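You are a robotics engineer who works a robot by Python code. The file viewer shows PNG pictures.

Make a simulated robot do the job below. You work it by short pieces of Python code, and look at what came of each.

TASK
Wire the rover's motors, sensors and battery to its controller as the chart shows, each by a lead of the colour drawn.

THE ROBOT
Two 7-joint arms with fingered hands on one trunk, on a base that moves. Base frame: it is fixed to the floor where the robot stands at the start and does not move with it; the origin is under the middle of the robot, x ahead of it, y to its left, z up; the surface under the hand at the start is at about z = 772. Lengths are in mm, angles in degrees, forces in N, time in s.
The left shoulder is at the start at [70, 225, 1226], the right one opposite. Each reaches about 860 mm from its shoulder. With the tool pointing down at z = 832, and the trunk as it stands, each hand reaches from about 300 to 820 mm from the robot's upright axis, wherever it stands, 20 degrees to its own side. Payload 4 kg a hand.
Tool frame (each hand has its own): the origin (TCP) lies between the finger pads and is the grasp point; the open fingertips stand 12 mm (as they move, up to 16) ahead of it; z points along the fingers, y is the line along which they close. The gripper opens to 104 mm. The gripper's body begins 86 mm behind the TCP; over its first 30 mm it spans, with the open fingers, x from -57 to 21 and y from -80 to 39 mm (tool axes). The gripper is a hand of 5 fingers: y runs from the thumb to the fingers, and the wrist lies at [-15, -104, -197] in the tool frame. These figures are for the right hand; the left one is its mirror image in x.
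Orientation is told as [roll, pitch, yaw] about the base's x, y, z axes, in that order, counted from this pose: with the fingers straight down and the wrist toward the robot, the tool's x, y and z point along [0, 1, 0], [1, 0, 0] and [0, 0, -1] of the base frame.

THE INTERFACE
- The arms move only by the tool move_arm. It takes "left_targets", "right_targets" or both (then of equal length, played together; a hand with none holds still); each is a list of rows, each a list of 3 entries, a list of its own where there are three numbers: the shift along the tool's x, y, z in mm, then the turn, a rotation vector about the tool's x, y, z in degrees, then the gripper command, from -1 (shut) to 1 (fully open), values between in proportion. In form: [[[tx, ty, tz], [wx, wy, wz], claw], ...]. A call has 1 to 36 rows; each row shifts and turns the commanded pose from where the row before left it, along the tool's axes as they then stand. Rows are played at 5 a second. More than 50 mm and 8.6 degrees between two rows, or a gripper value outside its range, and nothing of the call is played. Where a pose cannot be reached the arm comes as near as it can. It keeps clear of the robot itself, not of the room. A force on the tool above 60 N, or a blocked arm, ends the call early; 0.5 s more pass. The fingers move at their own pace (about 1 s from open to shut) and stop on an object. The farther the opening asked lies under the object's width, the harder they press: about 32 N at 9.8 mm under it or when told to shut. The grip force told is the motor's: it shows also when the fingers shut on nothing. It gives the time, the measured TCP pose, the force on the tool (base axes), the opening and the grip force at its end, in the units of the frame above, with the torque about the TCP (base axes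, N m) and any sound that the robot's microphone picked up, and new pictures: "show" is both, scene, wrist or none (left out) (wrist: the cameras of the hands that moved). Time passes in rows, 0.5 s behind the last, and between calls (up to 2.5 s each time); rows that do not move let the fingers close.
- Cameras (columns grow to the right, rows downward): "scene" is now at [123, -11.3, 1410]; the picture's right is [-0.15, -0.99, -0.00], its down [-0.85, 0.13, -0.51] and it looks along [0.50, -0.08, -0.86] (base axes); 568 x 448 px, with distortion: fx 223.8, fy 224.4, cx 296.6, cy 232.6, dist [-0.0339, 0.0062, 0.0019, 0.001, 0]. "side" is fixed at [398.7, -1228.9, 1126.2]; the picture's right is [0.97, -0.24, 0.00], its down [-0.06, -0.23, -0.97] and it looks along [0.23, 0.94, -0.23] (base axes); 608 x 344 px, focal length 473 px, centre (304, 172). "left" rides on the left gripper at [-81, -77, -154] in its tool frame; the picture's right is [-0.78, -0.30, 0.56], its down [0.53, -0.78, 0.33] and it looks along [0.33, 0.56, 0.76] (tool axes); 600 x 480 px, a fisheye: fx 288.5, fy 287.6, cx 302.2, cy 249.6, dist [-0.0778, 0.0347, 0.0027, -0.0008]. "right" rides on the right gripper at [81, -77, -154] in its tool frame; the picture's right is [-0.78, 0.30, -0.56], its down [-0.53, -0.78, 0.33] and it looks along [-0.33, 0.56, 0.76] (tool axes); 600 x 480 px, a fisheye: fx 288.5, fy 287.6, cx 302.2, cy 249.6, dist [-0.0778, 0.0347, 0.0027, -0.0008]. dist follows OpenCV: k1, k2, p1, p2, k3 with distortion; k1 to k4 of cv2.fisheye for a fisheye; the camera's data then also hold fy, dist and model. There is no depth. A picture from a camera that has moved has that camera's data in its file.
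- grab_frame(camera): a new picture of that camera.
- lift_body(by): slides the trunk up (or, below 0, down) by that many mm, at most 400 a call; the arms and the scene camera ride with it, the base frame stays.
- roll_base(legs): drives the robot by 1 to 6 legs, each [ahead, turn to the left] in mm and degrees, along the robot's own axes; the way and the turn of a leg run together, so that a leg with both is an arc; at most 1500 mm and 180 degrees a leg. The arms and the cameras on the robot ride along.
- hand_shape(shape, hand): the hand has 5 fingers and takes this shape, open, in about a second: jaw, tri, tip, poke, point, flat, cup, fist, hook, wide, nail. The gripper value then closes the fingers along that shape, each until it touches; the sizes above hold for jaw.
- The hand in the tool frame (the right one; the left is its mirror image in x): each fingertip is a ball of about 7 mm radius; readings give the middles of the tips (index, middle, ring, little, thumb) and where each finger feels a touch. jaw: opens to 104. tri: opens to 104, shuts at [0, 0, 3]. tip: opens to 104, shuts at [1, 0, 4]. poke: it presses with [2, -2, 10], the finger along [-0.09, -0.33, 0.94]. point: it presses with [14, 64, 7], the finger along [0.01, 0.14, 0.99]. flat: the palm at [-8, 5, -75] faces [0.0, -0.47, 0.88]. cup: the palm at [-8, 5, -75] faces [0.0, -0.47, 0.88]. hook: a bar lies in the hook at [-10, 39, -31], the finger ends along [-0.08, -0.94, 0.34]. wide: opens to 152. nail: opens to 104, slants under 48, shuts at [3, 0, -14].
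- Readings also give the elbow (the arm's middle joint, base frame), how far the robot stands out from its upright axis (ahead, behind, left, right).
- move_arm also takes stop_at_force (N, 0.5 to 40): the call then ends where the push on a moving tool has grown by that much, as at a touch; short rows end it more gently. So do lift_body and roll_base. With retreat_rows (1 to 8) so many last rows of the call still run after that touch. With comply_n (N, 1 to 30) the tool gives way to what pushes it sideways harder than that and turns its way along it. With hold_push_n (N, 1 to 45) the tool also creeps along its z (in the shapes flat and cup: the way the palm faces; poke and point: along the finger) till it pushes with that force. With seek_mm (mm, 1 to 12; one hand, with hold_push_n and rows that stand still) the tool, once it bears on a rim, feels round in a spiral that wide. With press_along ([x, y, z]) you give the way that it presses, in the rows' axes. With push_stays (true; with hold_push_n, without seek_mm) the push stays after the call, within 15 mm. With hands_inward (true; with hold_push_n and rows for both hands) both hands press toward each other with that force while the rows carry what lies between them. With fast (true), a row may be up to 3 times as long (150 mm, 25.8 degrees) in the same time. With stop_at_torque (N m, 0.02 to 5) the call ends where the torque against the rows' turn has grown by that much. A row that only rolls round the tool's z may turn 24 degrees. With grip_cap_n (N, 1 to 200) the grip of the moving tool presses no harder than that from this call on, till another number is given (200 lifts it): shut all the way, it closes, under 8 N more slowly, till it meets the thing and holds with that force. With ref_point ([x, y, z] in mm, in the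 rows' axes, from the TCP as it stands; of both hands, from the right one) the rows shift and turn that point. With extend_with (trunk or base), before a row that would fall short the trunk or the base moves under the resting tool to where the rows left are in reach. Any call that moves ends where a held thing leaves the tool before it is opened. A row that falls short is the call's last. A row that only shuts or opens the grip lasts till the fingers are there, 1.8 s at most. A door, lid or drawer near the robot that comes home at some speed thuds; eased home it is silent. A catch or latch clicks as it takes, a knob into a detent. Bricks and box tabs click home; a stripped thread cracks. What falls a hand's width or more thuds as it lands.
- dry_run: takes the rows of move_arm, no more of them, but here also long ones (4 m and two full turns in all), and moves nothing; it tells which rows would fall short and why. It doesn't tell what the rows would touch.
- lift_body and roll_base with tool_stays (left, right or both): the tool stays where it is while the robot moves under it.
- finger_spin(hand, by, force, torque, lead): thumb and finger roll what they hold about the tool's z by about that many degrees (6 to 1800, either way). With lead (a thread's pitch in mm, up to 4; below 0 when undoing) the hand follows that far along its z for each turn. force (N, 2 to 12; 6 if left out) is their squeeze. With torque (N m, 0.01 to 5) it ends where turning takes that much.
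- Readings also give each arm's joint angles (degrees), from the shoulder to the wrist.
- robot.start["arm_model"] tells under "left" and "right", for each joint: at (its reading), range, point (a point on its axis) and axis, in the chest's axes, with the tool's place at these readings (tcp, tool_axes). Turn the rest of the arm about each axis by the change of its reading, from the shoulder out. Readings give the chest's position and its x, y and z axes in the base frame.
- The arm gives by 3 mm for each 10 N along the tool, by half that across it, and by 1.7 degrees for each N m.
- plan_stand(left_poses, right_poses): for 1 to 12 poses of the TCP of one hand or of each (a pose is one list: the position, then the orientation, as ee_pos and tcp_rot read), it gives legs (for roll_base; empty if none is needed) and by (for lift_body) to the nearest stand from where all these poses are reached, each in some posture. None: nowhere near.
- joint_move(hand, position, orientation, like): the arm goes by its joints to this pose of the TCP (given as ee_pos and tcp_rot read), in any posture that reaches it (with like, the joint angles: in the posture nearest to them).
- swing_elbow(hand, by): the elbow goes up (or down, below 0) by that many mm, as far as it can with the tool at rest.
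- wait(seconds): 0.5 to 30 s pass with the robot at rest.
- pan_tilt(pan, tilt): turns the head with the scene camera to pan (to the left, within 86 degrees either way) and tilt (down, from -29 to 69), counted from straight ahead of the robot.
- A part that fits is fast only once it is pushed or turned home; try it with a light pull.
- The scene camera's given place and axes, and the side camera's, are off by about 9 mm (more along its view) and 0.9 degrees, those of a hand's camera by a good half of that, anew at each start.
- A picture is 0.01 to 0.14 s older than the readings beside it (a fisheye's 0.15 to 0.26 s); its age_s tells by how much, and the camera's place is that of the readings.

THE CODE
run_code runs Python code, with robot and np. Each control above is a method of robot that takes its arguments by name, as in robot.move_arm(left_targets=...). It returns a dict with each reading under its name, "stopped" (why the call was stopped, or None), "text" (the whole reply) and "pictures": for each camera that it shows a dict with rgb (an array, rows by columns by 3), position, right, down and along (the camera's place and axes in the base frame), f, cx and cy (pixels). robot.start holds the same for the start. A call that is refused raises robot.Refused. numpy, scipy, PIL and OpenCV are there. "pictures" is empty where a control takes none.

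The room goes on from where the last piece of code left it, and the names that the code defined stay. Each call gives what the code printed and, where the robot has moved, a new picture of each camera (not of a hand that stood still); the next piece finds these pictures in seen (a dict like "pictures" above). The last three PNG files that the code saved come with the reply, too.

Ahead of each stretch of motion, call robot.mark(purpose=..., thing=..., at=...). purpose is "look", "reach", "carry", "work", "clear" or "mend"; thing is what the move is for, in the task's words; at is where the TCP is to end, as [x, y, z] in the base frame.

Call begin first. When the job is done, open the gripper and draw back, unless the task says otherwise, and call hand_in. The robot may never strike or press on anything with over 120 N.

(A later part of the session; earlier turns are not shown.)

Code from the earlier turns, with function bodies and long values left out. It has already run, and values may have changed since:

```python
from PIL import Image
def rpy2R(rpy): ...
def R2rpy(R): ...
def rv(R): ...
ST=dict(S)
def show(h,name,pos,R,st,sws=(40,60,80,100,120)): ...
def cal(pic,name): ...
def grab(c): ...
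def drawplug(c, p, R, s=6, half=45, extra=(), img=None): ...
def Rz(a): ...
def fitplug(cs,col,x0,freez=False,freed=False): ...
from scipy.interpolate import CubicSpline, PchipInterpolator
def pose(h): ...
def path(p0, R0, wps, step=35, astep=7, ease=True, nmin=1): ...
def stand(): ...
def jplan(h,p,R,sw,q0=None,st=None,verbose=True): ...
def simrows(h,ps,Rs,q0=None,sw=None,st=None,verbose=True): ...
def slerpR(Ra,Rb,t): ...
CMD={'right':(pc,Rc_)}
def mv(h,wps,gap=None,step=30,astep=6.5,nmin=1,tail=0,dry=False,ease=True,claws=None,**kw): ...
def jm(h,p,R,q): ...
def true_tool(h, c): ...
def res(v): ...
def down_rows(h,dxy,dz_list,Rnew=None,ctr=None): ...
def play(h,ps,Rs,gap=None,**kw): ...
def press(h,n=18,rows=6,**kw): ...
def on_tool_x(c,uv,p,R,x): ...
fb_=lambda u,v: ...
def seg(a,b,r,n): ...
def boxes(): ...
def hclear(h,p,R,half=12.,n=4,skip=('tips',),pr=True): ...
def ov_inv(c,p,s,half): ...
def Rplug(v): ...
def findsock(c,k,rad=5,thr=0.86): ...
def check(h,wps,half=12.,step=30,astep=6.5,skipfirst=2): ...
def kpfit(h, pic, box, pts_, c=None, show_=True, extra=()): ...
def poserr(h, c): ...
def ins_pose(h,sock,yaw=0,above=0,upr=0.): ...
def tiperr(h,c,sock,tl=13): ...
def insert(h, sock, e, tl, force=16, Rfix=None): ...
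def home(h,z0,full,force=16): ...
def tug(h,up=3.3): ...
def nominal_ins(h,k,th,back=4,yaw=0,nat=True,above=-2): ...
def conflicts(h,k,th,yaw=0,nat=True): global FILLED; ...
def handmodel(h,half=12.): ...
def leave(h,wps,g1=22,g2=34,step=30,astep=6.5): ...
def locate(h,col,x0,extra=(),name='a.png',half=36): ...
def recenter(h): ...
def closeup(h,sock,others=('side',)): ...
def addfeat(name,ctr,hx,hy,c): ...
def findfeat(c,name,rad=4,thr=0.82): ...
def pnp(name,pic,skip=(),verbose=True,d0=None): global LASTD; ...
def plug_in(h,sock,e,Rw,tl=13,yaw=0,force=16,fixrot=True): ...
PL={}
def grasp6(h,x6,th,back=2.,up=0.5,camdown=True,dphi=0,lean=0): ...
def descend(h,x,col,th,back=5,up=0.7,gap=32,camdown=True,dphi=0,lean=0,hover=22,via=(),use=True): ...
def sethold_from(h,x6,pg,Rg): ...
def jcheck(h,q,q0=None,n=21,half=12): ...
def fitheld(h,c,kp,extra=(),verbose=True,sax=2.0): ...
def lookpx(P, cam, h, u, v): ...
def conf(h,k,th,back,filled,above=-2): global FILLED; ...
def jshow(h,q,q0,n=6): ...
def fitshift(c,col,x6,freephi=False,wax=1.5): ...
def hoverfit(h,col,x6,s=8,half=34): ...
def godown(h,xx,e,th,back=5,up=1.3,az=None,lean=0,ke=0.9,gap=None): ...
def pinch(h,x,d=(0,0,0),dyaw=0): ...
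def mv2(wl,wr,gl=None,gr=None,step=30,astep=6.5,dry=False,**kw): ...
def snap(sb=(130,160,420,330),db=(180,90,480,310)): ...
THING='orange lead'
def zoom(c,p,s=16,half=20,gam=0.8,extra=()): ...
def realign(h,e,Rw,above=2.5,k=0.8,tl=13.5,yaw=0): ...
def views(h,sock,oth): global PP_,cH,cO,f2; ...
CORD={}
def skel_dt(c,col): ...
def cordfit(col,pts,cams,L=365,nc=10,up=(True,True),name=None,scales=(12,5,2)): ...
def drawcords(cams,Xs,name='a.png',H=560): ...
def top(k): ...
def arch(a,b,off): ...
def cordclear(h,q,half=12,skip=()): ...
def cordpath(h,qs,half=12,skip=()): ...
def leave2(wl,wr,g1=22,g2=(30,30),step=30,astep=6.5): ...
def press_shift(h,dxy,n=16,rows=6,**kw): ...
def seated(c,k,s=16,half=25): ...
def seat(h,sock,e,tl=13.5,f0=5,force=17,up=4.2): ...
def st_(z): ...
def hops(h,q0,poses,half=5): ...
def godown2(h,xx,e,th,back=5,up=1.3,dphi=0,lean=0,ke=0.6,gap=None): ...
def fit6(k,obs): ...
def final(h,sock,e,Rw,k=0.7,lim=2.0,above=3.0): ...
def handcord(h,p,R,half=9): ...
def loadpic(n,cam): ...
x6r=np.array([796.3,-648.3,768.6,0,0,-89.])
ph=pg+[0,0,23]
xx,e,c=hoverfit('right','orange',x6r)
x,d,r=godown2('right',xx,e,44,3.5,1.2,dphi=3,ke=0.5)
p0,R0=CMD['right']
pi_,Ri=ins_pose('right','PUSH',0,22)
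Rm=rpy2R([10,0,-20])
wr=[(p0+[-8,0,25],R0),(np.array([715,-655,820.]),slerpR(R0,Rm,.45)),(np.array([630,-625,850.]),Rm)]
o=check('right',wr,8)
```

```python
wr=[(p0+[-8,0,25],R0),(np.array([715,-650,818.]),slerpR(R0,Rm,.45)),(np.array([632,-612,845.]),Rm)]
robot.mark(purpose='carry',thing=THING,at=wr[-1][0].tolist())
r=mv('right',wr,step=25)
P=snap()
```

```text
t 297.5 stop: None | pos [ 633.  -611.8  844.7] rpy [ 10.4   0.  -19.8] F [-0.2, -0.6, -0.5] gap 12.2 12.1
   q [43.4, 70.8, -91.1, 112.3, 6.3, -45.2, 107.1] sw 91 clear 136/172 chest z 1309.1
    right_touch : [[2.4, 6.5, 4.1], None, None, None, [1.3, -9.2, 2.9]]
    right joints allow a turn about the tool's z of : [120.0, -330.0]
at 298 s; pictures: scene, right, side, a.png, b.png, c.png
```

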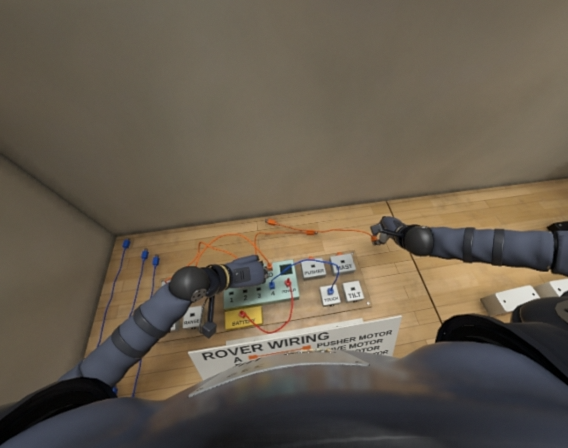

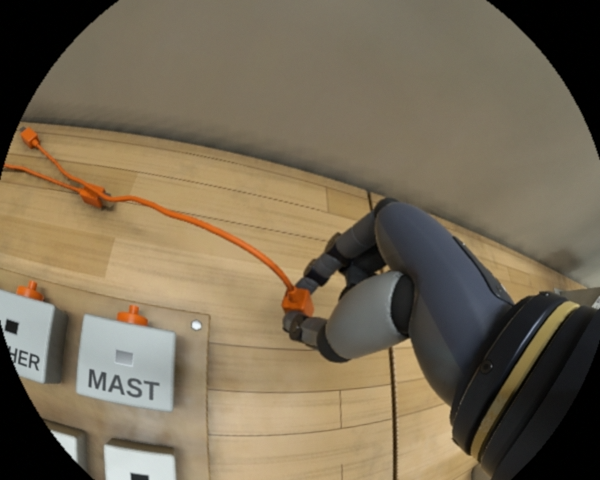

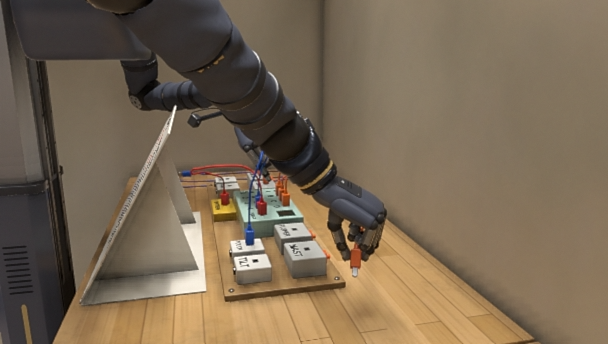

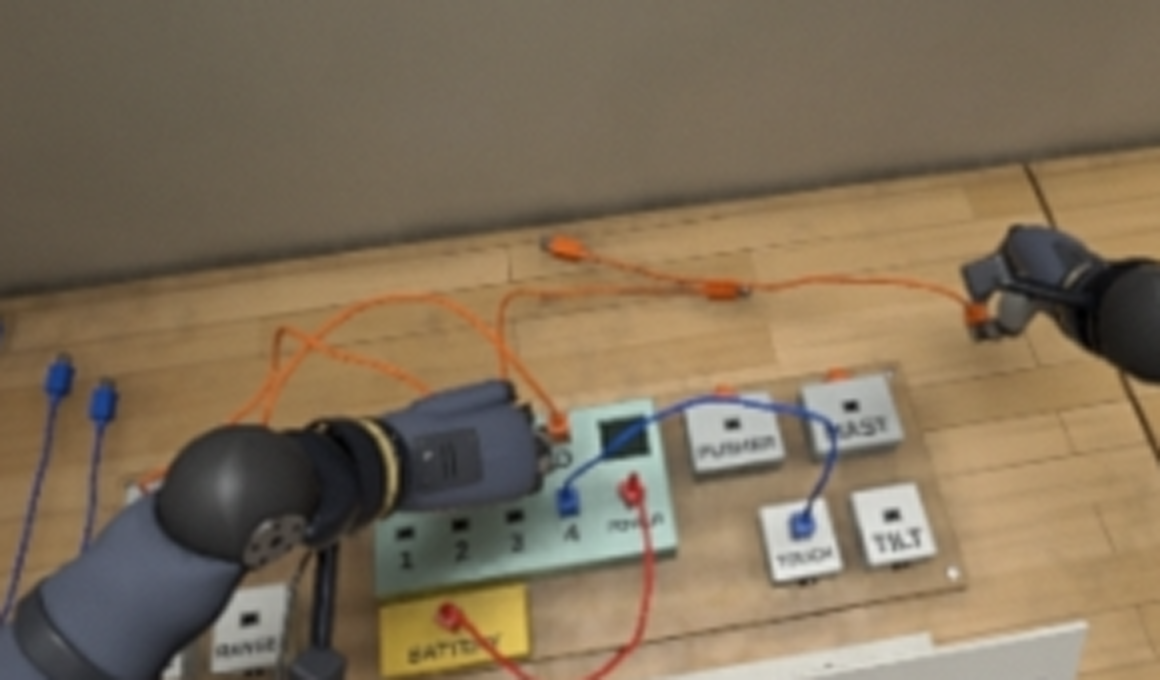

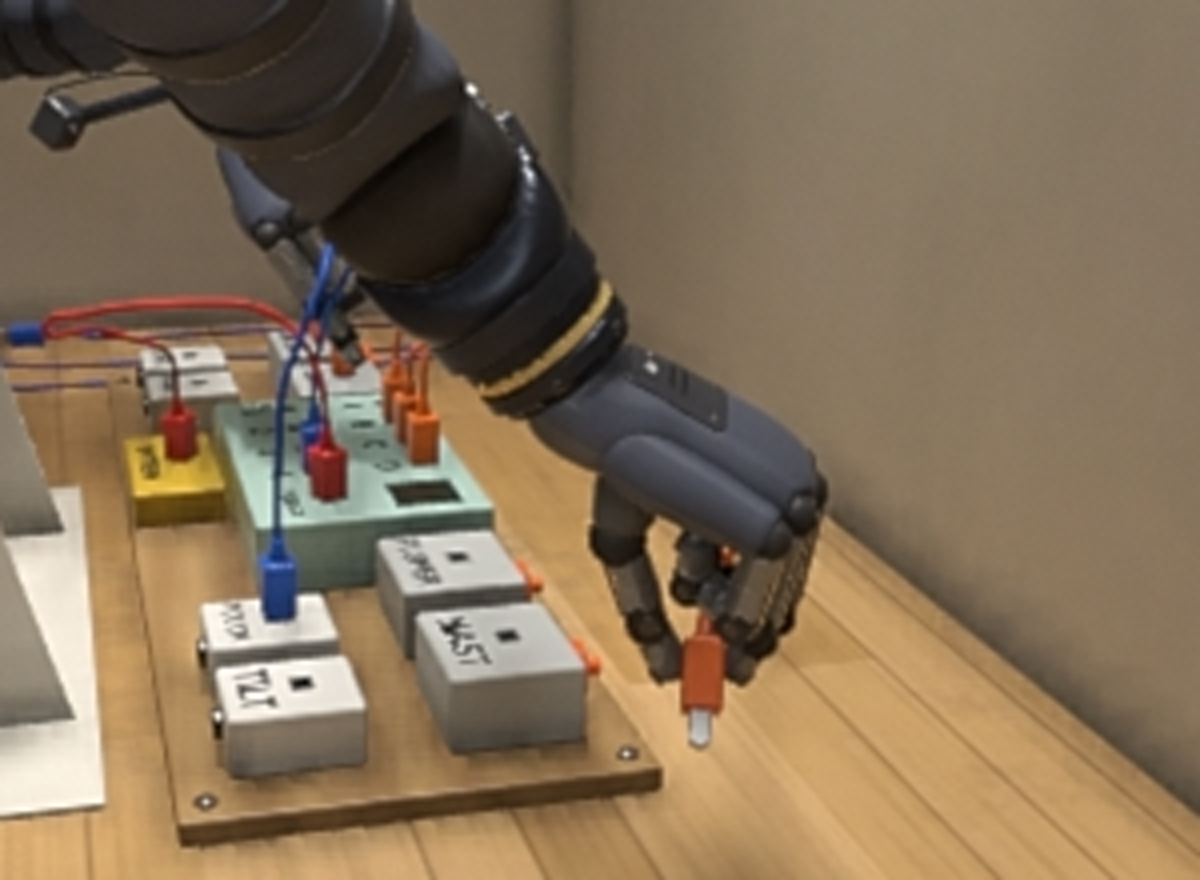

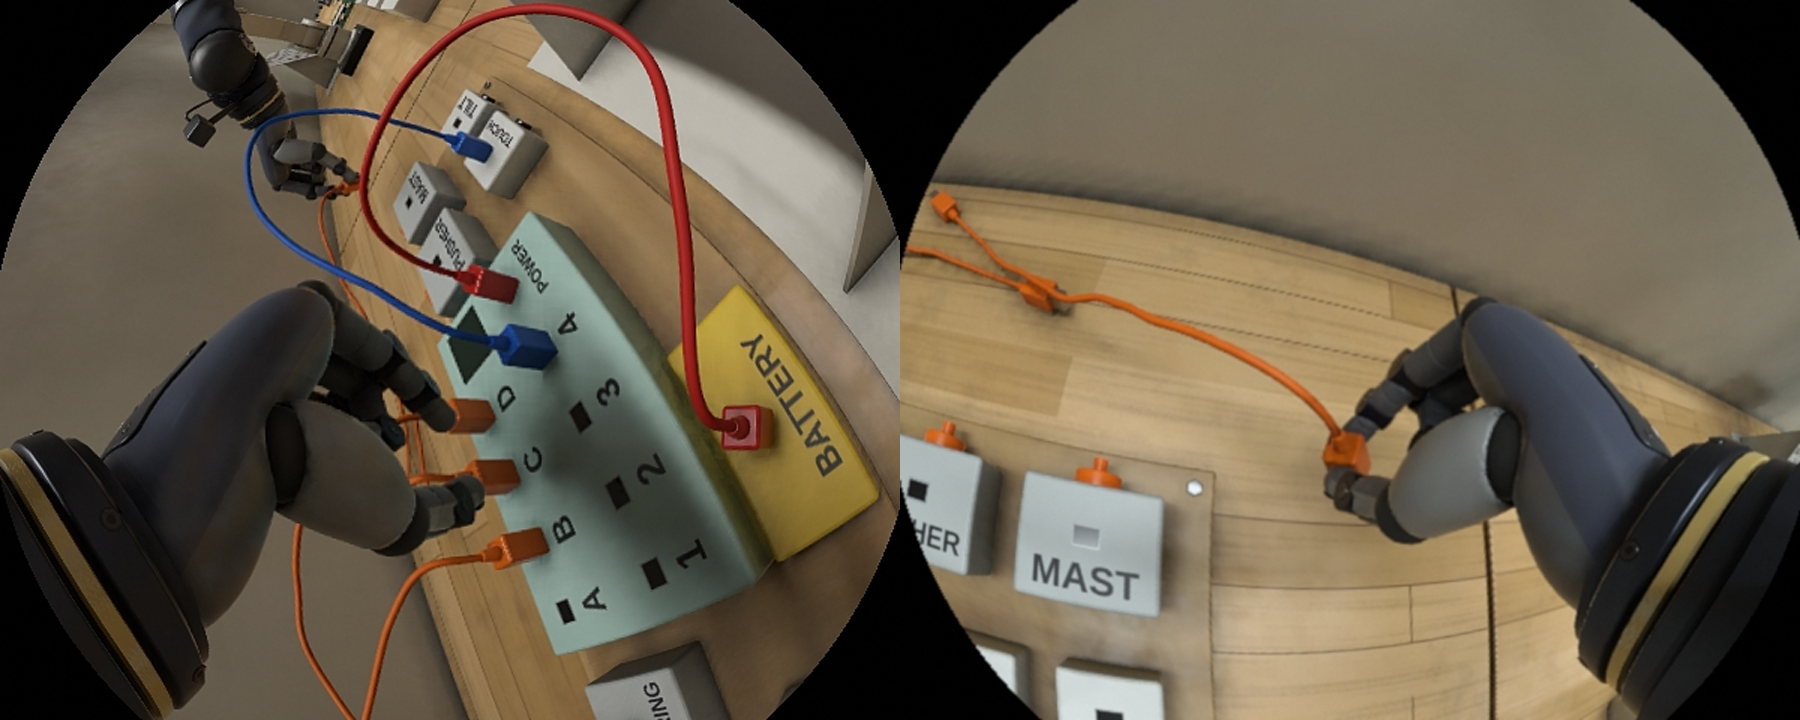

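```python
cR=pnp('right',P['right']); cS=pnp('scene',P['scene'])
xl,_,e1=fitplug([cR,cS],'orange',[802,-268,768.6,62]); print(xl,e1)
Image.fromarray(np.hstack([drawplug(cR,xl[:3],Rz(xl[3]),16,20)[1],drawplug(cS,xl[:3],Rz(xl[3]),20,16)[1]])).save('a.png')
x6l=np.r_[xl[:3],0,0,xl[3]]
cordfit('orange',[top('C'),(605,-205,875),(650,-205,868),(700,-215,820),(725,-280,790),(736,-390,769)],[cR,cS],up=(True,False),name='C')
for th in(46,49,52):
  for dphi in(0,-5):
    p,R=grasp6('left',x6l,th,5.5,1.3,True,dphi,0); print(th,dphi,end=' '); hclear('left',p,R,13,n=4); print('    ',handcord('left',p,R,13))
    for z in(1309,1280): show('left','   %d'%z,p,R,st_(z),(40,60,80,100,120))
```

```text
pnp right 2 [] [-0.74 -0.66  0.06  0.11 -0.1   0.19] res med 0.02 max 0.04
pnp scene 7 ['1', '2', '3', 'PUSH', 'MAST', 'RANGE', 'TILT'] [ 0.25 -0.1  -0.19 -0.02 -0.02  0.02] res med 0.02 max 0.06
[ 803.66 -273.5   768.6    59.36] 0.1519016
len 382 [[596, -210, 850], [638, -223, 866], [676, -246, 860], [697, -280, 841], [713, -316, 825], [714, -353, 822], [700, -382, 838], [689, -401, 851], [702, -410, 825], [722, -406, 792]]
46 0 thumb/table 6, index/table 9, cam/PUSHknob 12, cam/PUSHbox 14
     
l    1309 40:-4/21 60:21/21 80:50/21 100:80/21 120:106/21 [ 40.  -6. -82.  45. -20. -62.  42.]
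l    1280 40:-24/21 60:4/21 80:37/21 100:69/21 120:98/21 [ 41.  -3. -81.  54. -17. -67.  38.]
46 -5 thumb/table 6, index/table 9, cam/PUSHbox 9, cam/PUSHknob 10
     C 8(flange,18)
l    1309 40:-14/24 60:15/24 80:48/24 100:80/24 120:109/24 [ 40.  -3. -82.  49. -21. -59.  39.]
l    1280 40:-31/24 60:0/24 80:37/24 100:71/24 120:101/24 [ 41.   0. -81.  58. -18. -64.  36.]
49 0 cam/PUSHknob 2, thumb/table 6, bracket/PUSHknob 7, index/table 8
     C 10(palm,28)
l    1309 40:-2/23 60:21/23 80:48/23 100:76/23 120:100/23 [ 40.  -8. -82.  41. -23. -62.  43.]
l    1280 40:-24/23 60:3/23 80:34/23 100:65/23 120:93/23 [ 41.  -4. -81.  51. -20. -68.  39.]
49 -5 cam/PUSHknob 0, cam/PUSHbox 1, bracket/PUSHknob 6, thumb/table 6
     C 7(flange,18)
l    1309 40:-14/27 60:14/27 80:44/27 100:76/27 120:104/27 [ 39.  -4. -82.  47. -24. -60.  40.]
l    1280 40:-32/27 60:-2/27 80:33/27 100:67/27 120:96/27 [ 40.  -1. -81.  56. -21. -65.  36.]
52 0 cam/PUSHknob -3, bracket/PUSHknob -1, thumb/table 6, index/table 8
     C 5(palm,29)
l    1309 40:0/25 60:22/25 80:46/25 100:71/25 120:93/26 [ 39. -10. -82.  38. -26. -63.  43.]
l    1280 40:-24/25 60:2/26 80:31/25 100:61/25 120:88/25 [ 40.  -6. -82.  48. -23. -68.  39.]
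52 -5 cam/PUSHknob -9, bracket/PUSHknob -4, cam/PUSHbox -1, thumb/table 6
     C 2(palm,27)
l    1309 40:-13/29 60:13/30 80:42/30 100:71/30 120:98/30 [ 39.  -6. -82.  44. -27. -61.  41.]
l    1280 40:-33/29 60:-3/29 80:29/29 100:62/29 120:91/29 [ 40.  -3. -82.  54. -24. -66.  36.]
at 298 s; pictures: a.png
```

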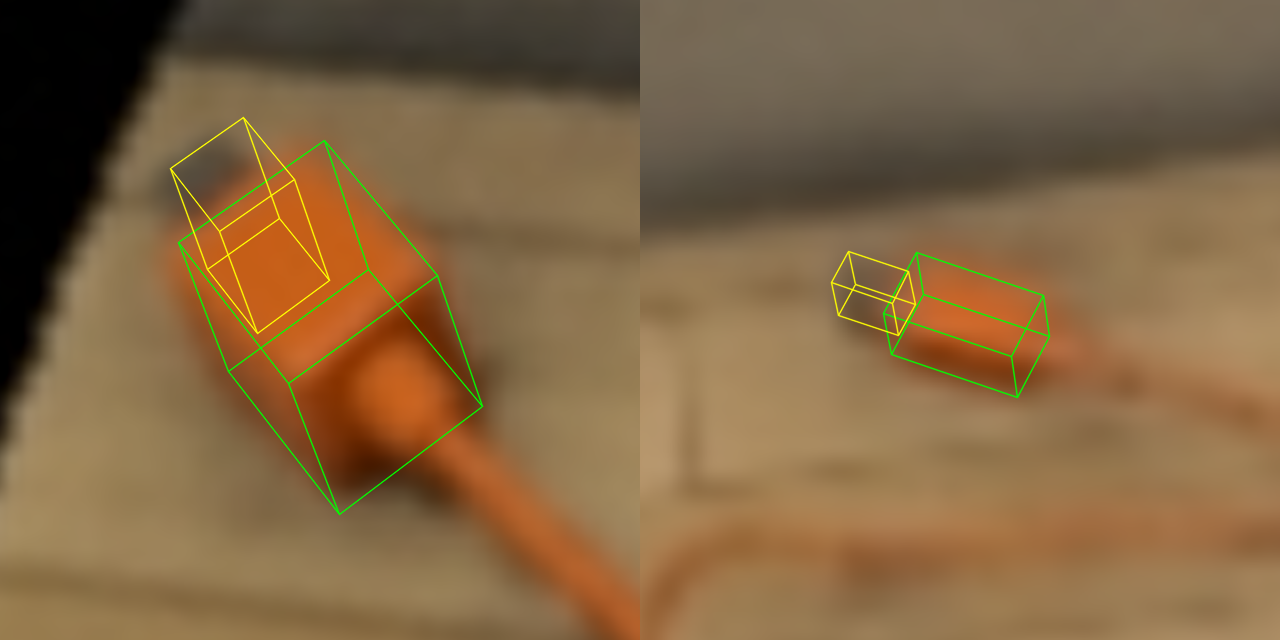

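```python
CORD['C']=PchipInterpolator(np.linspace(0,1,7),np.array([top('C'),(612,-206,872),(655,-205,868),(698,-215,835),(718,-270,805),(732,-340,780),(738,-392,769)]))(np.linspace(0,1,60))
drawcords([cR,cS],[CORD['C']],'b.png')
h='left'; pg,Rg=grasp6(h,x6l,47,5.5,1.3,True,4,0); hclear(h,pg,Rg,13,n=5); ph=pg+[0,0,23]; p0,R0=CMD[h]; print(ph,R2rpy(Rg))
wl=[(np.array([572,-210,950.]),slerpR(R0,Rg,.15)),(np.array([660,-228,990.]),slerpR(R0,Rg,.6)),(np.array([770,-265,900.]),slerpR(R0,Rg,.95)),(ph,Rg)]
o=check(h,wl,13); cordpath(h,[a[0] for a in o],13)
for a in o[::2]: print(a[0].round(),round(a[2]),np.round(a[3]))
```

```text
thumb/table 6, index/table 8, cam/PUSHknob 12, middle/wallB 15, ring/wallB 17
[ 799.83 -280.27  795.44] [ 47.     0.   -26.64]
n 17 ok True end [ 28. -14. -46.  47. -48. -59.  26.] sw 40 clear min [-41.  19.] end [-1. 19.] maxstep 10.0 min|j6| 57.0
every row is in reach
hand min (('middle', 'wallB'), np.float64(15.039600514346148)) row 16 of 17
other arm 122
  cords: 4 2(fore@16), D 29(tips@0), C 35(thumb@16), POW 40(fore@16)
[ -0.  36. -40. 127.  33. -57. -47.] 51 [ 17. 138.]
[  2.  31. -37. 136.  24. -70. -37.] 47 [ 16. 161.]
[  5.  22. -40. 136.   8. -80. -29.] 43 [ 21. 210.]
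[ 10.  13. -42. 129.  -7. -86. -24.] 41 [ -7. 178.]
[ 14.   5. -44. 116. -20. -84. -17.] 40 [-17. 127.]
[ 18.  -1. -44.  99. -29. -78.  -8.] 39 [-32.  81.]
[ 21.  -7. -45.  80. -39. -72.   4.] 38 [-35.  46.]
[ 25. -10. -45.  62. -44. -64.  16.] 38 [-18.  26.]
[ 28. -14. -46.  47. -48. -59.  26.] 40 [-1. 19.]
at 298 s; pictures: scene, side, b.png
```

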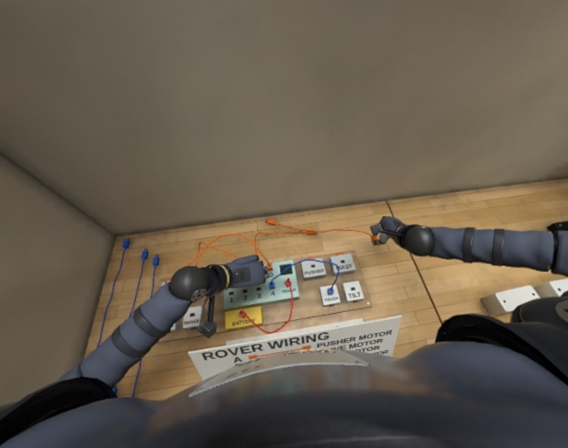

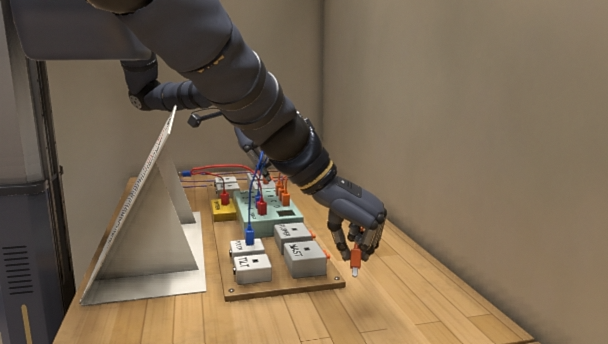

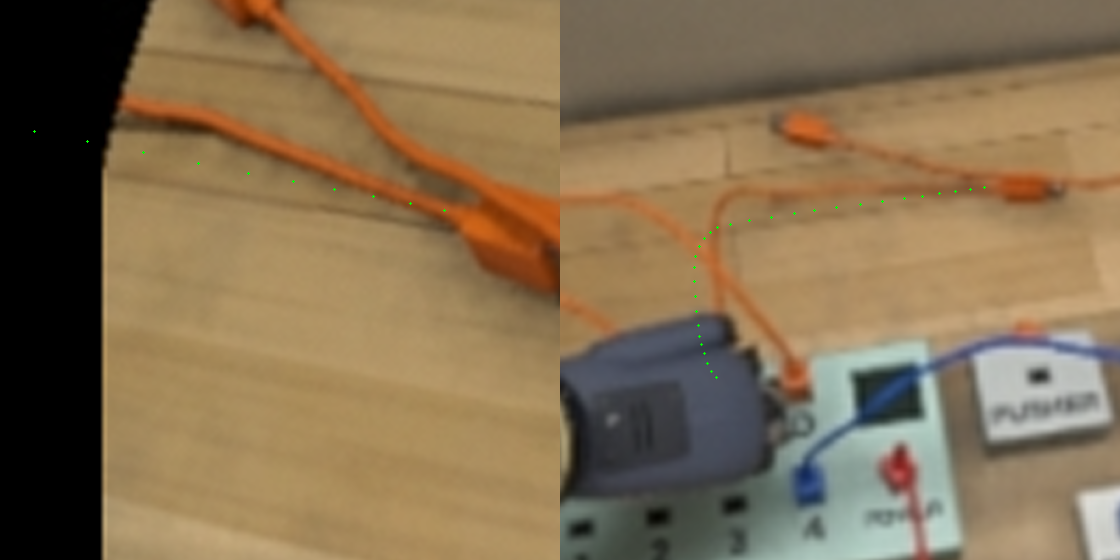

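```python
CORD['C']=PchipInterpolator(np.linspace(0,1,7),np.array([top('C'),(612,-212,872),(660,-218,866),(722,-228,825),(748,-270,790),(745,-330,768),(738,-392,769)]))(np.linspace(0,1,60))
q0=np.array(ST['left_joint angles'])
for a_,b_ in(((610,-205,1000,.35,85),(775,-268,880,.97,92)),((640,-215,1010,.45,88),(780,-270,860,1,92))):
    qs=hops(h,q0,[(np.array(a_[:3],float),slerpR(R0,Rg,a_[3]),a_[4]),(np.array(b_[:3],float),slerpR(R0,Rg,b_[3]),b_[4])],13)
    o=simrows(h,*path(np.array(b_[:3],float),slerpR(R0,Rg,b_[3]),[(ph,Rg),(pg,Rg)]),q0=qs[-1]); cordpath(h,[a[0] for a in o],13); print()
qs=hops(h,q0,[(np.array([630,-210,1000.]),slerpR(R0,Rg,.4),88),(ph+[-4,0,10],Rg,92)],13)
```

```text
[ 46.  44. -77. 138.  17. -75.  10.] clear [ 22. 111.] tcp [[560, -210, 874], [571, -221, 901], [581, -225, 927], [590, -223, 952], [600, -216, 976], [610, -205, 1000]]
hand min ('tips', '4relief') 30 at 0.0 other arm 229
  cords: D 18(tips@2), 4 24(index@0), C 31(tips@1), B 39(tips@0)
[ 50.   5. -89.  76.  -5. -84.  39.] clear [61. 44.] tcp [[610, -205, 1000], [654, -217, 964], [692, -230, 932], [724, -243, 906], [751, -255, 888], [775, -268, 880]]
hand min ('middle', 'wallB') 40 at 1.0 other arm 126
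  cords: 4 13(cam@7), D 22(tips@3), C 52(tips@6), POW 71(cam@7)
n 5 ok True end [ 45. -10. -92.  38. -11. -64.  49.] sw 92 clear min [69. 19.] end [69. 19.] maxstep 10.0 min|j6| 64.0
  cords: C 14(thumb@4), 4 21(fore@4), D 37(fore@4), POW 57(fore@4)

[ 52.  38. -79. 133.  16. -81.  16.] clear [ 25. 135.] tcp [[560, -210, 874], [575, -225, 900], [590, -231, 926], [605, -231, 952], [622, -225, 980], [640, -215, 1010]]
hand min ('tips', '4relief') 30 at 0.0 other arm 217
  cords: D 13(tips@2), 4 24(index@0), C 28(tips@1), B 39(tips@0)
[ 49.   3. -90.  70.  -6. -83.  42.] clear [83. 39.] tcp [[640, -215, 1010], [680, -229, 972], [713, -241, 935], [740, -252, 903], [762, -262, 877], [780, -270, 860]]
hand min ('middle', 'wallB') 35 at 1.0 other arm 128
  cords: 4 19(cam@6), D 45(tips@2), C 54(tips@10), POW 79(cam@6)
n 4 ok True end [ 45. -10. -93.  38. -10. -64.  49.] sw 92 clear min [69. 19.] end [69. 19.] maxstep 10.0 min|j6| 64.0
  cords: C 14(thumb@3), 4 21(fore@3), D 37(fore@3), POW 58(fore@3)

[ 51.  41. -80. 134.  16. -76.  14.] clear [ 24. 124.] tcp [[560, -210, 874], [574, -224, 900], [587, -230, 925], [600, -229, 949], [614, -222, 974], [630, -210, 1000]]
hand min ('tips', '4relief') 30 at 0.0 other arm 221
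  cords: D 14(tips@2), 4 24(index@0), C 29(tips@1), B 39(tips@0)
[ 47.  -5. -91.  51.  -9. -72.  46.] clear [72. 23.] tcp [[630, -210, 1000], [683, -229, 947], [724, -246, 897], [755, -261, 855], [779, -272, 823], [796, -280, 805]]
hand min ('middle', 'wallB') 19 at 1.0 other arm 136
  cords: 4 12(cam@5), C 26(tips@8), D 31(thumb@2), POW 62(cam@5)
at 298 s; pictures: none, as the robot has not moved
```

```python
a_=(640,-215,1010,.45,88); b_=(780,-270,860,1,92)
W=[(np.array(w[:3],float),slerpR(R0,Rg,w[3]),w[4]) for w in(a_,b_)]; qs=hops(h,q0,W,13)
robot.mark(purpose='reach',thing=THING,at=ph.tolist())
for (p_,R_,_),q in zip(W,qs):
    r=jm(h,p_,R_,q)
    if r['stopped']: break
else:
    r=mv(h,[(ph,Rg)],gap=27,step=20); grab(h); xx,e,c=hoverfit(h,'orange',x6l); print(xx)
```

```text
[ 52.  38. -79. 133.  16. -81.  16.] clear [ 25. 135.] tcp [[560, -210, 874], [575, -225, 900], [590, -231, 926], [605, -231, 952], [622, -225, 980], [640, -215, 1010]]
hand min ('tips', '4relief') 30 at 0.0 other arm 217
  cords: D 13(tips@2), 4 24(index@0), C 28(tips@1), B 39(tips@0)
[ 49.   3. -90.  70.  -6. -83.  42.] clear [83. 39.] tcp [[640, -215, 1010], [680, -229, 972], [713, -241, 935], [740, -252, 903], [762, -262, 877], [780, -270, 860]]
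hand min ('middle', 'wallB') 35 at 1.0 other arm 128
  cords: 4 19(cam@6), D 45(tips@2), C 54(tips@10), POW 79(cam@6)
t 300.0 stop: None | pos [ 639.9 -217.  1009.5] rpy [ 34.9   2.8 -61.8] F [-0.5, 0.8, -0.1] gap 23.2 0.2
   q [52.7, 37.8, -80.0, 133.4, 16.0, -81.1, 16.3] sw 89 clear 83/138 chest z 1307.9
    right_touch : [[1.6, 7.3, 4.6], None, None, None, [1.8, -9.1, 2.3]]
t 302.6 stop: None | pos [ 780.8 -271.4  859. ] rpy [ 47.    0.2 -26.7] F [0.1, -0.6, -0.1] gap 23.2 0.0
   q [50.6, 2.3, -91.3, 69.6, -4.4, -82.9, 42.5] sw 94 clear 99/39 chest z 1308.9
    right_touch : [[1.8, 7.1, 3.4], None, None, None, [1.1, -8.7, 2.6]]
t 304.0 stop: None | pos [ 803.6 -282.3  793.6] rpy [ 47.1   0.3 -26.7] F [0.4, 0.1, -0.7] gap 26.7 0.0
   q [46.8, -7.0, -92.2, 45.8, -7.9, -68.9, 46.6] sw 93 clear 78/17 chest z 1308.9
    right_touch : [[2.5, 7.0, 4.1], None, None, None, [1.4, -9.3, 2.7]]
    left joints allow a turn about the tool's z of : [70.0, -10.0]
seen shift [ 0.32 -3.18 -4.53  3.42] fit 0.04 servo err [ 3.76 -2.04 -1.89]
[ 803.98 -276.68  764.07    0.      0.     62.78]
at 304 s; pictures: scene, left, side, a.png
```

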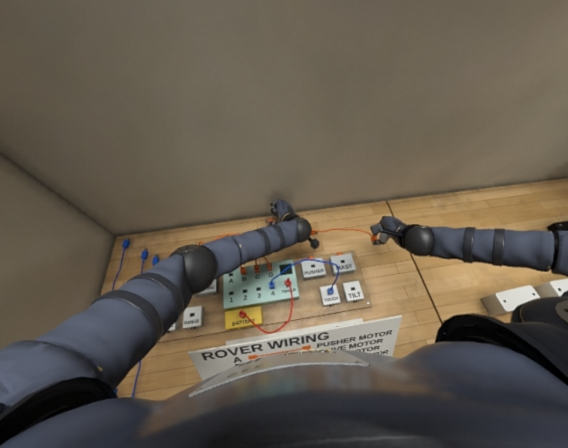

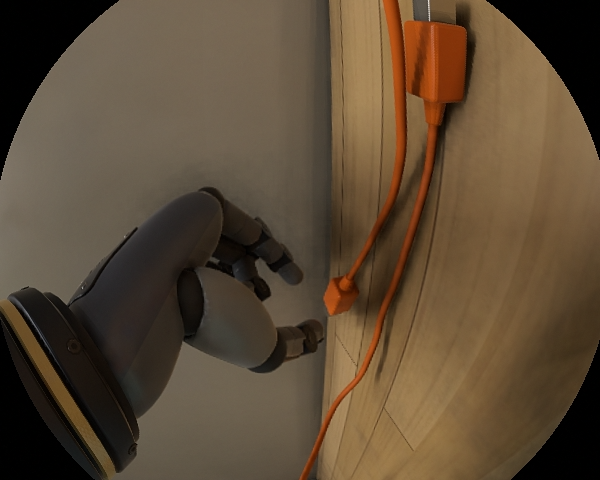

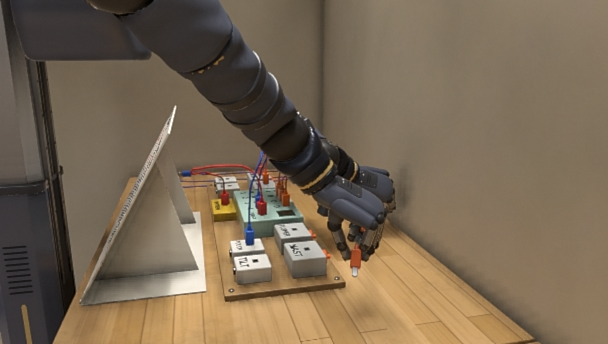

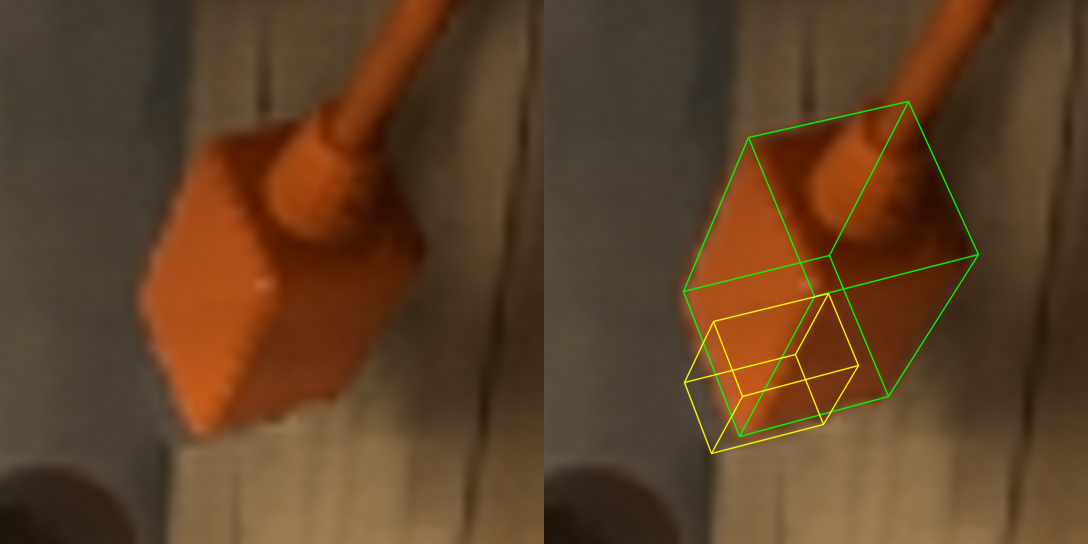

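```python
pic=grab(h); c=cal(pic,h); print(true_tool(h,c)[0],pose(h)[0],CMD[h][0])
xx,e,c=hoverfit(h,'orange',np.r_[x6l[:5],62]); print(xx)
x6m=np.r_[PL['Cm'][:3],0,0,PL['Cm'][3]]; print(fitshift(c,'orange',x6m,True,wax=0.1))
print(fitshift(c,'orange',np.r_[x6l[:5],62],True,wax=0.1))
```

```text
[ 803.59 -282.31  793.55] [ 803.59 -282.31  793.55] [ 799.83 -280.27  795.44]
seen shift [ 0.25 -3.24 -4.52  0.88] fit 0.04 servo err [ 3.76 -2.04 -1.89]
[ 803.92 -276.74  764.08    0.      0.     62.88]
(array([-0.1 ,  1.01,  0.01, 11.45]), np.float64(0.1835378717919622))
(array([-1.36, -4.57, -3.64,  0.4 ]), np.float64(0.0373696296055594))
at 304 s; pictures: a.png
```

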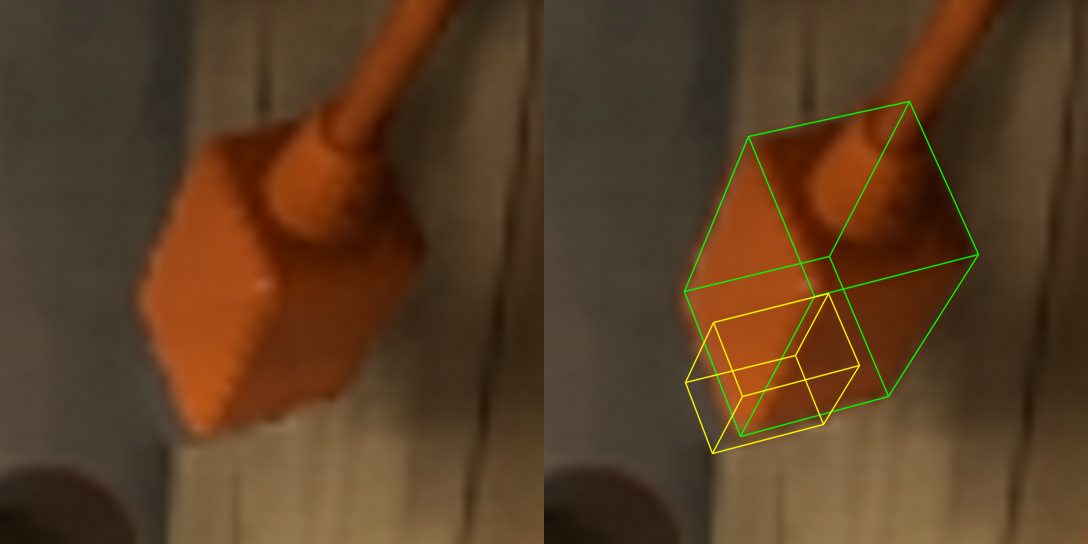

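```python
xx=np.array([803.3,-277.2,765.5,0,0,62.7])
x,d,r=godown2('left',xx,e,47,5.5,1.5,dphi=1.5,ke=0.7)
```

```text
t 305.6 stop: None | pos [ 798.5 -282.7  768.6] rpy [ 47.    0.2 -26.1] F [0.5, -0.6, 0.2] gap 26.7 0.1
   q [44.8, -10.9, -92.8, 36.7, -9.8, -64.3, 49.4] sw 93 clear 69/20 chest z 1309.0
    left_touch : [[-3.1, 22.1, 12.1], None, None, None, None]
    right_touch : [[1.9, 7.1, 3.5], None, None, None, [0.4, -9.2, 3.1]]
    left joints allow a turn about the tool's z of : [60.0, 0.0]
now: shift [-1.77  1.99  0.67] fit 0.08 still to go [-0.49  0.54  1.58]
at 306 s; pictures: scene, left, side, a.png
```

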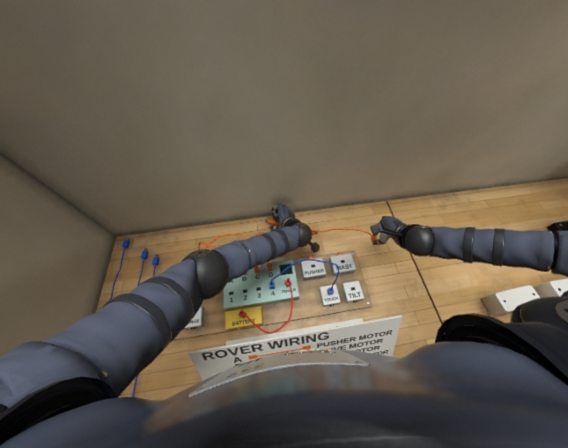

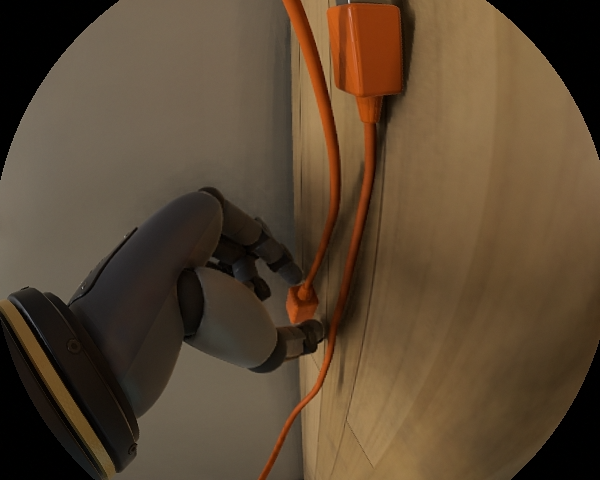

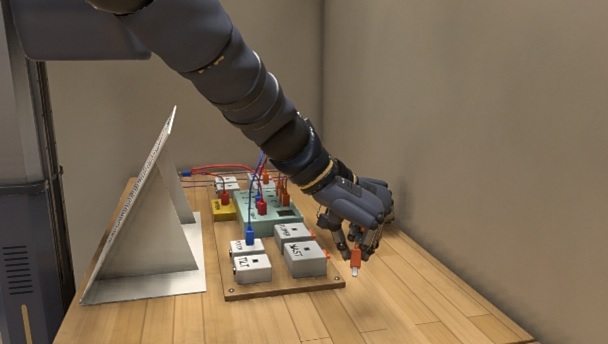

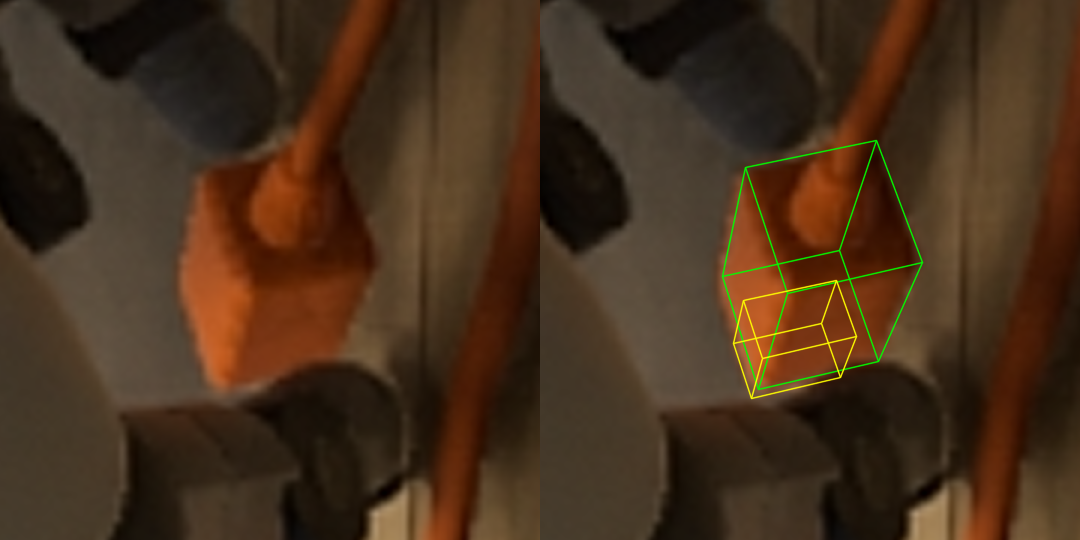

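```python
r=pinch('left',x,(-0.4,0.4,1.4))
pA,RA=ins_pose('left','A',0,22); print(pA,R2rpy(RA)); show('left','A',pA,RA,stand(),(20,40,60,80,100)); hclear('left',pA-[0,0,24],RA,8,n=5)
pP,RP=ins_pose('right','PUSH',0,22); p0,R0=CMD['left']; pr0,Rr0=CMD['right']
wl=[(p0+[-6,2,40],R0),(np.array([750,-250,920.]),slerpR(R0,RA,.2)),(np.array([650,-180,1000.]),slerpR(R0,RA,.55)),(np.array([560,-115,960.]),slerpR(R0,RA,.9))]
wr=[(pr0+[-2,5,8],Rr0),(np.array([622,-570,870.]),slerpR(Rr0,RP,.3)),(np.array([605,-490,880.]),slerpR(Rr0,RP,.7)),(np.array([590,-420,870.]),RP)]
o=mv2(wl,wr,dry=True)
for h_ in o:
    cordpath(h_,[a[0] for a in o[h_]],8)
    for a in o[h_][::3]: print(a[0].round(),round(a[2]),np.round(a[3]))
```

```text
t 307.2 stop: None | pos [ 800.9 -283.4  771.3] rpy [ 47.    0.2 -25.8] F [0.8, -0.4, 1.0] gap 12.9 11.9
   q [44.9, -11.2, -92.6, 36.3, -9.8, -64.6, 49.4] sw 92 clear 69/19 chest z 1309.0
    left_touch : [[-0.4, 9.4, 4.1], None, None, None, [-0.3, -7.0, 3.1]]
    right_touch : [[2.0, 7.2, 4.1], None, None, None, [1.2, -9.0, 3.0]]
    left joints allow a turn about the tool's z of : [60.0, 0.0]
   tips [-0.6, 12.5, 4.0] [0.1, -13.1, 2.3]
[ 1.42 -0.3   9.1 ] [0.68 0.01 0.73]
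[ 596.9  -121.17  855.96] [-43.03   0.76  -0.08]
l A 20:88/200 40:112/125 60:118/68 80:118/37 100:118/34 [ -9.  52. -32. 111.  46. -20.  47.]
little/STEERrelief 2, little/STEERplug 6, thumb/ctrl 15, palm/STEERrelief 15, index/ctrl 18
n 17 ok True end [  2.  75. -45. 136.  15. -31.  90.] sw 79 clear min [73.  8.] end [108.   8.] maxstep 13.0 min|j6| 31.0
n 17 ok True end [ 21.  63. -73. 113. -27. -13. 134.] sw 84 clear min [ 79. 174.] end [ 79. 212.] maxstep 3.0 min|j6| 13.0
every row is in reach
arms apart 132 span [370, 361, 353, 347, 344, 340, 337, 335, 334, 335, 335, 333, 330, 328, 324, 321, 319]
left (('middle', 'wallB'), np.float64(30.89234034227593))
right (('little', 'MASTbox'), np.float64(53.7425818468854))
  cords: C 23(thumb@0), 4 25(fore@0), D 45(fore@0), POW 64(fore@0)
[ 46.  -8. -92.  45.  -9. -69.  48.] 92 [73. 24.]
[ 49.   7. -85.  77.  -3. -82.  45.] 88 [100.  40.]
[ 48.  20. -76. 103.   6. -89.  48.] 82 [127.  74.]
[ 42.  35. -64. 125.  16. -88.  56.] 75 [146. 127.]
[ 29.  53. -54. 137.  24. -71.  68.] 71 [147.  68.]
[  6.  73. -46. 137.  18. -37.  86.] 78 [112.  12.]
  cords: 4 50(thumb@16), POW 117(tips@16), D 156(tips@16), C 163(tips@16)
[ 44.  72. -91. 114.   7. -47. 106.] 91 [132. 174.]
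[ 43.  74. -90. 116.   6. -38. 109.] 91 [130. 181.]
[ 41.  74. -89. 117.   1. -30. 114.] 91 [122. 188.]
[ 37.  72. -86. 118.  -7. -24. 120.] 90 [108. 196.]
[ 30.  69. -82. 116. -16. -19. 127.] 89 [ 94. 203.]
[ 22.  64. -74. 113. -26. -14. 134.] 85 [ 81. 211.]
at 307 s; pictures: scene, left, side
```

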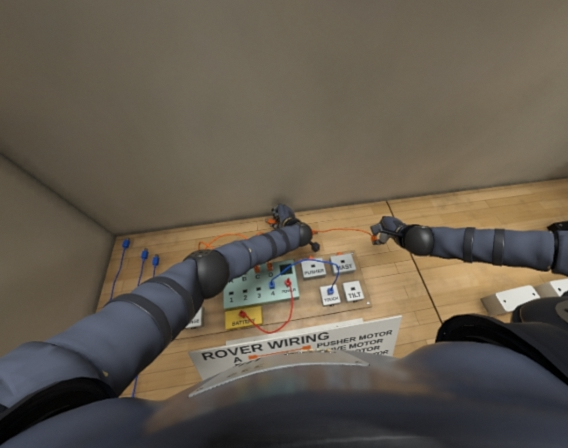

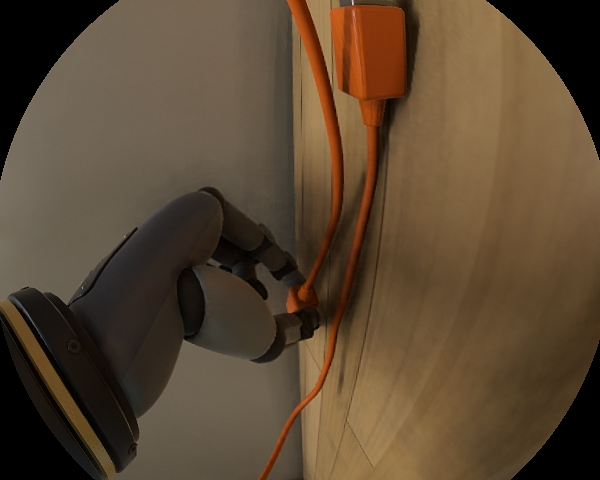

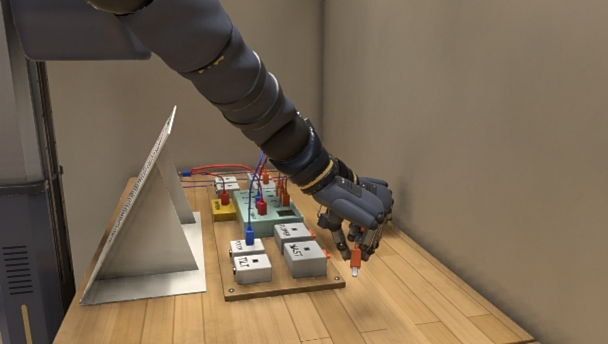

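```python
wl=wl[:3]; wr=wr[:3]
o=mv2(wl,wr,dry=True); print([(o[h_][-1][0].round(),np.round(o[h_][-1][3])) for h_ in o])
ql=hops('left',o['left'][-1][0],[(np.array([555,-112,955.]),slerpR(R0,RA,.92),45)],8)
oo=simrows('left',*path(np.array([555,-112,955.]),slerpR(R0,RA,.92),[(np.array([548,-112,885.]),RA),(np.array([565,-117,863.]),RA),(pA,RA)],20),q0=ql[-1]); cordpath('left',[a[0] for a in oo],8)
qr=hops('right',o['right'][-1][0],[(pP+[0,0,6],RP,50)],8)
```

```text
n 12 ok True end [ 38.  43. -60. 131.  20. -83.  61.] sw 73 clear min [73. 24.] end [148. 114.] maxstep 11.0 min|j6| 69.0
n 12 ok True end [ 34.  71. -85. 117. -10. -22. 123.] sw 90 clear min [103. 174.] end [103. 199.] maxstep 3.0 min|j6| 22.0
every row is in reach
arms apart 132 span [370, 361, 353, 347, 344, 340, 337, 334, 333, 333, 334, 335]
left (('middle', 'wallB'), np.float64(30.477979301494315))
right (('thumb', 'MASTbox'), np.float64(64.1163424989669))
[(array([ 38.,  43., -60., 131.,  20., -83.,  61.]), array([148., 114.])), (array([ 34.,  71., -85., 117., -10., -22., 123.]), array([103., 199.]))]
[-27.  46.  -4. 135.  43. -45.  42.] clear [105.  85.] tcp [[650, -180, 1000], [625, -187, 982], [604, -183, 970], [586, -169, 962], [570, -144, 957], [555, -112, 955]]
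hand min ('tips', 'Brelief') 96 at 0.75 other arm 276
  cords: D 41(tips@3), B 57(ring@8), C 87(tips@5), 4 115(tips@5)
n 8 ok True end [-16.  42. -19. 111.  55. -29.  29.] sw 46 clear min [81. 87.] end [118. 106.] maxstep 5.0 min|j6| 27.0
  cords: D -12(palm@6), B -10(palm@6), C 78(tips@7), POW 84(tips@4)
[-12.  41. -29. 111.  46. -22.  38.] clear [ 45. 197.] tcp [[605, -490, 880], [604, -451, 872], [601, -419, 868], [597, -397, 866], [593, -389, 862], [587, -397, 856]]
hand min ('tips', 'PUSHbox') 38 at 1.0 other arm 27
  cords: 4 21(flange@8), POW 90(tips@8), D 125(tips@8), C 148(middle@8)
at 307 s; pictures: scene, side
```

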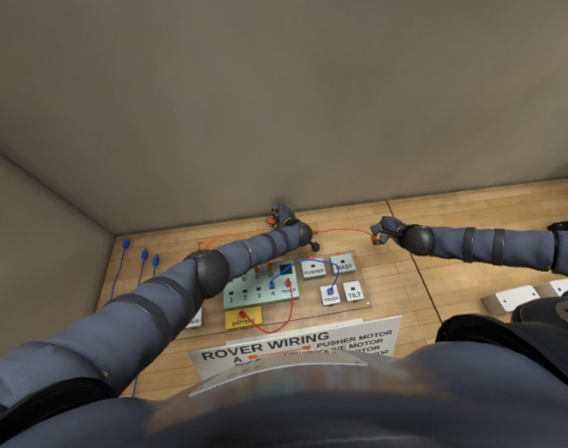

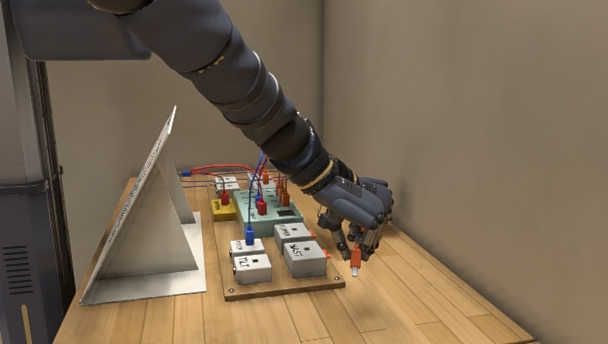

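```python
robot.mark(purpose='carry',thing=THING,at=pP.tolist())
r=mv2(wl,wr)
if not r['stopped']:
    q=jplan('right',pP,RP,54,verbose=False)[0]; r=jm('right',pP,RP,q)
if not r['stopped']:
    robot.mark(purpose='carry',thing=THING,at=pA.tolist())
    Rw_=slerpR(R0,RA,.92); q=jplan('left',[555,-112,955.],Rw_,45,verbose=False)[0]; r=jm('left',[555,-112,955.],Rw_,q)
views('right','PUSH','left')
```

```text
t 310.2 stop: None | pos [ 651.1 -181.5  997.9] rpy [ -2.7  -4.8 -11.2] F [-0.4, -1.0, 0.8] gap 12.9 12.1
   q [39.7, 43.1, -62.3, 131.0, 20.5, -82.4, 62.8] sw 75 clear 150/112 chest z 1309.1
    left_touch : [[-0.9, 9.5, 4.2], None, None, None, [-1.8, -6.6, 3.1]]
    right_touch : [[2.5, 6.9, 4.5], None, None, None, [1.1, -9.0, 2.7]]
    left joints allow a turn about the tool's z of : [240.0, -40.0]
    right joints allow a turn about the tool's z of : [130.0, -360.0]
t 310.2 stop: None | pos [ 604.3 -491.4  882. ] rpy [35.6  0.4 -5.7] F [-0.2, -0.1, -0.9] gap 12.8 12.2
   q [32.3, 71.3, -82.5, 116.9, -9.4, -21.1, 122.1] sw 89 clear 104/200 chest z 1309.1
    left_touch : [[-0.9, 9.5, 4.2], None, None, None, [-1.8, -6.6, 3.1]]
    right_touch : [[2.5, 6.9, 4.5], None, None, None, [1.1, -9.0, 2.7]]
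    left joints allow a turn about the tool's z of : [240.0, -40.0]
    right joints allow a turn about the tool's z of : [130.0, -360.0]
t 312.4 stop: None | pos [ 586.  -396.5  850.9] rpy [46.2 -1.6  0.3] F [-0.4, 0.0, 0.2] gap 11.6 11.4
   q [-9.3, 44.3, -33.8, 110.2, 42.3, -18.9, 44.4] sw 55 clear 50/214 chest z 1308.5
    left_touch : [[-1.5, 9.0, 4.2], None, None, None, [-1.5, -7.4, 3.1]]
    right_touch : [[1.4, 7.5, 4.5], None, None, None, [2.1, -7.4, 3.6]]
t 315.6 stop: None | pos [ 555.7 -112.7  954. ] rpy [-35.8  -1.   -1.9] F [-0.2, -0.3, -0.4] gap 12.9 12.3
   q [-27.1, 46.0, -4.5, 135.1, 42.8, -44.5, 42.0] sw 45 clear 105/85 chest z 1309.5
    left_touch : [[-0.8, 9.2, 3.2], None, None, None, [-1.3, -6.6, 3.1]]
    right_touch : [[1.1, 6.9, 4.3], None, None, None, [0.2, -9.1, 3.4]]
pnp right 16 ['1', '2', 'EDGE', 'RANGE'] [-0.52 -0.86  0.68  0.04  0.14  0.16] res med 0.06 max 0.26
pnp left 25 ['1', '2', '3', 'EDGE', 'RANGE'] [-0.11 -1.26 -0.14 -0.07  0.12 -0.  ] res med 0.07 max 0.49
[1.2, 11.2, 4.2] [-0.8, -14.0, 2.5]
at 316 s; pictures: scene, right, left, side, a.png
```

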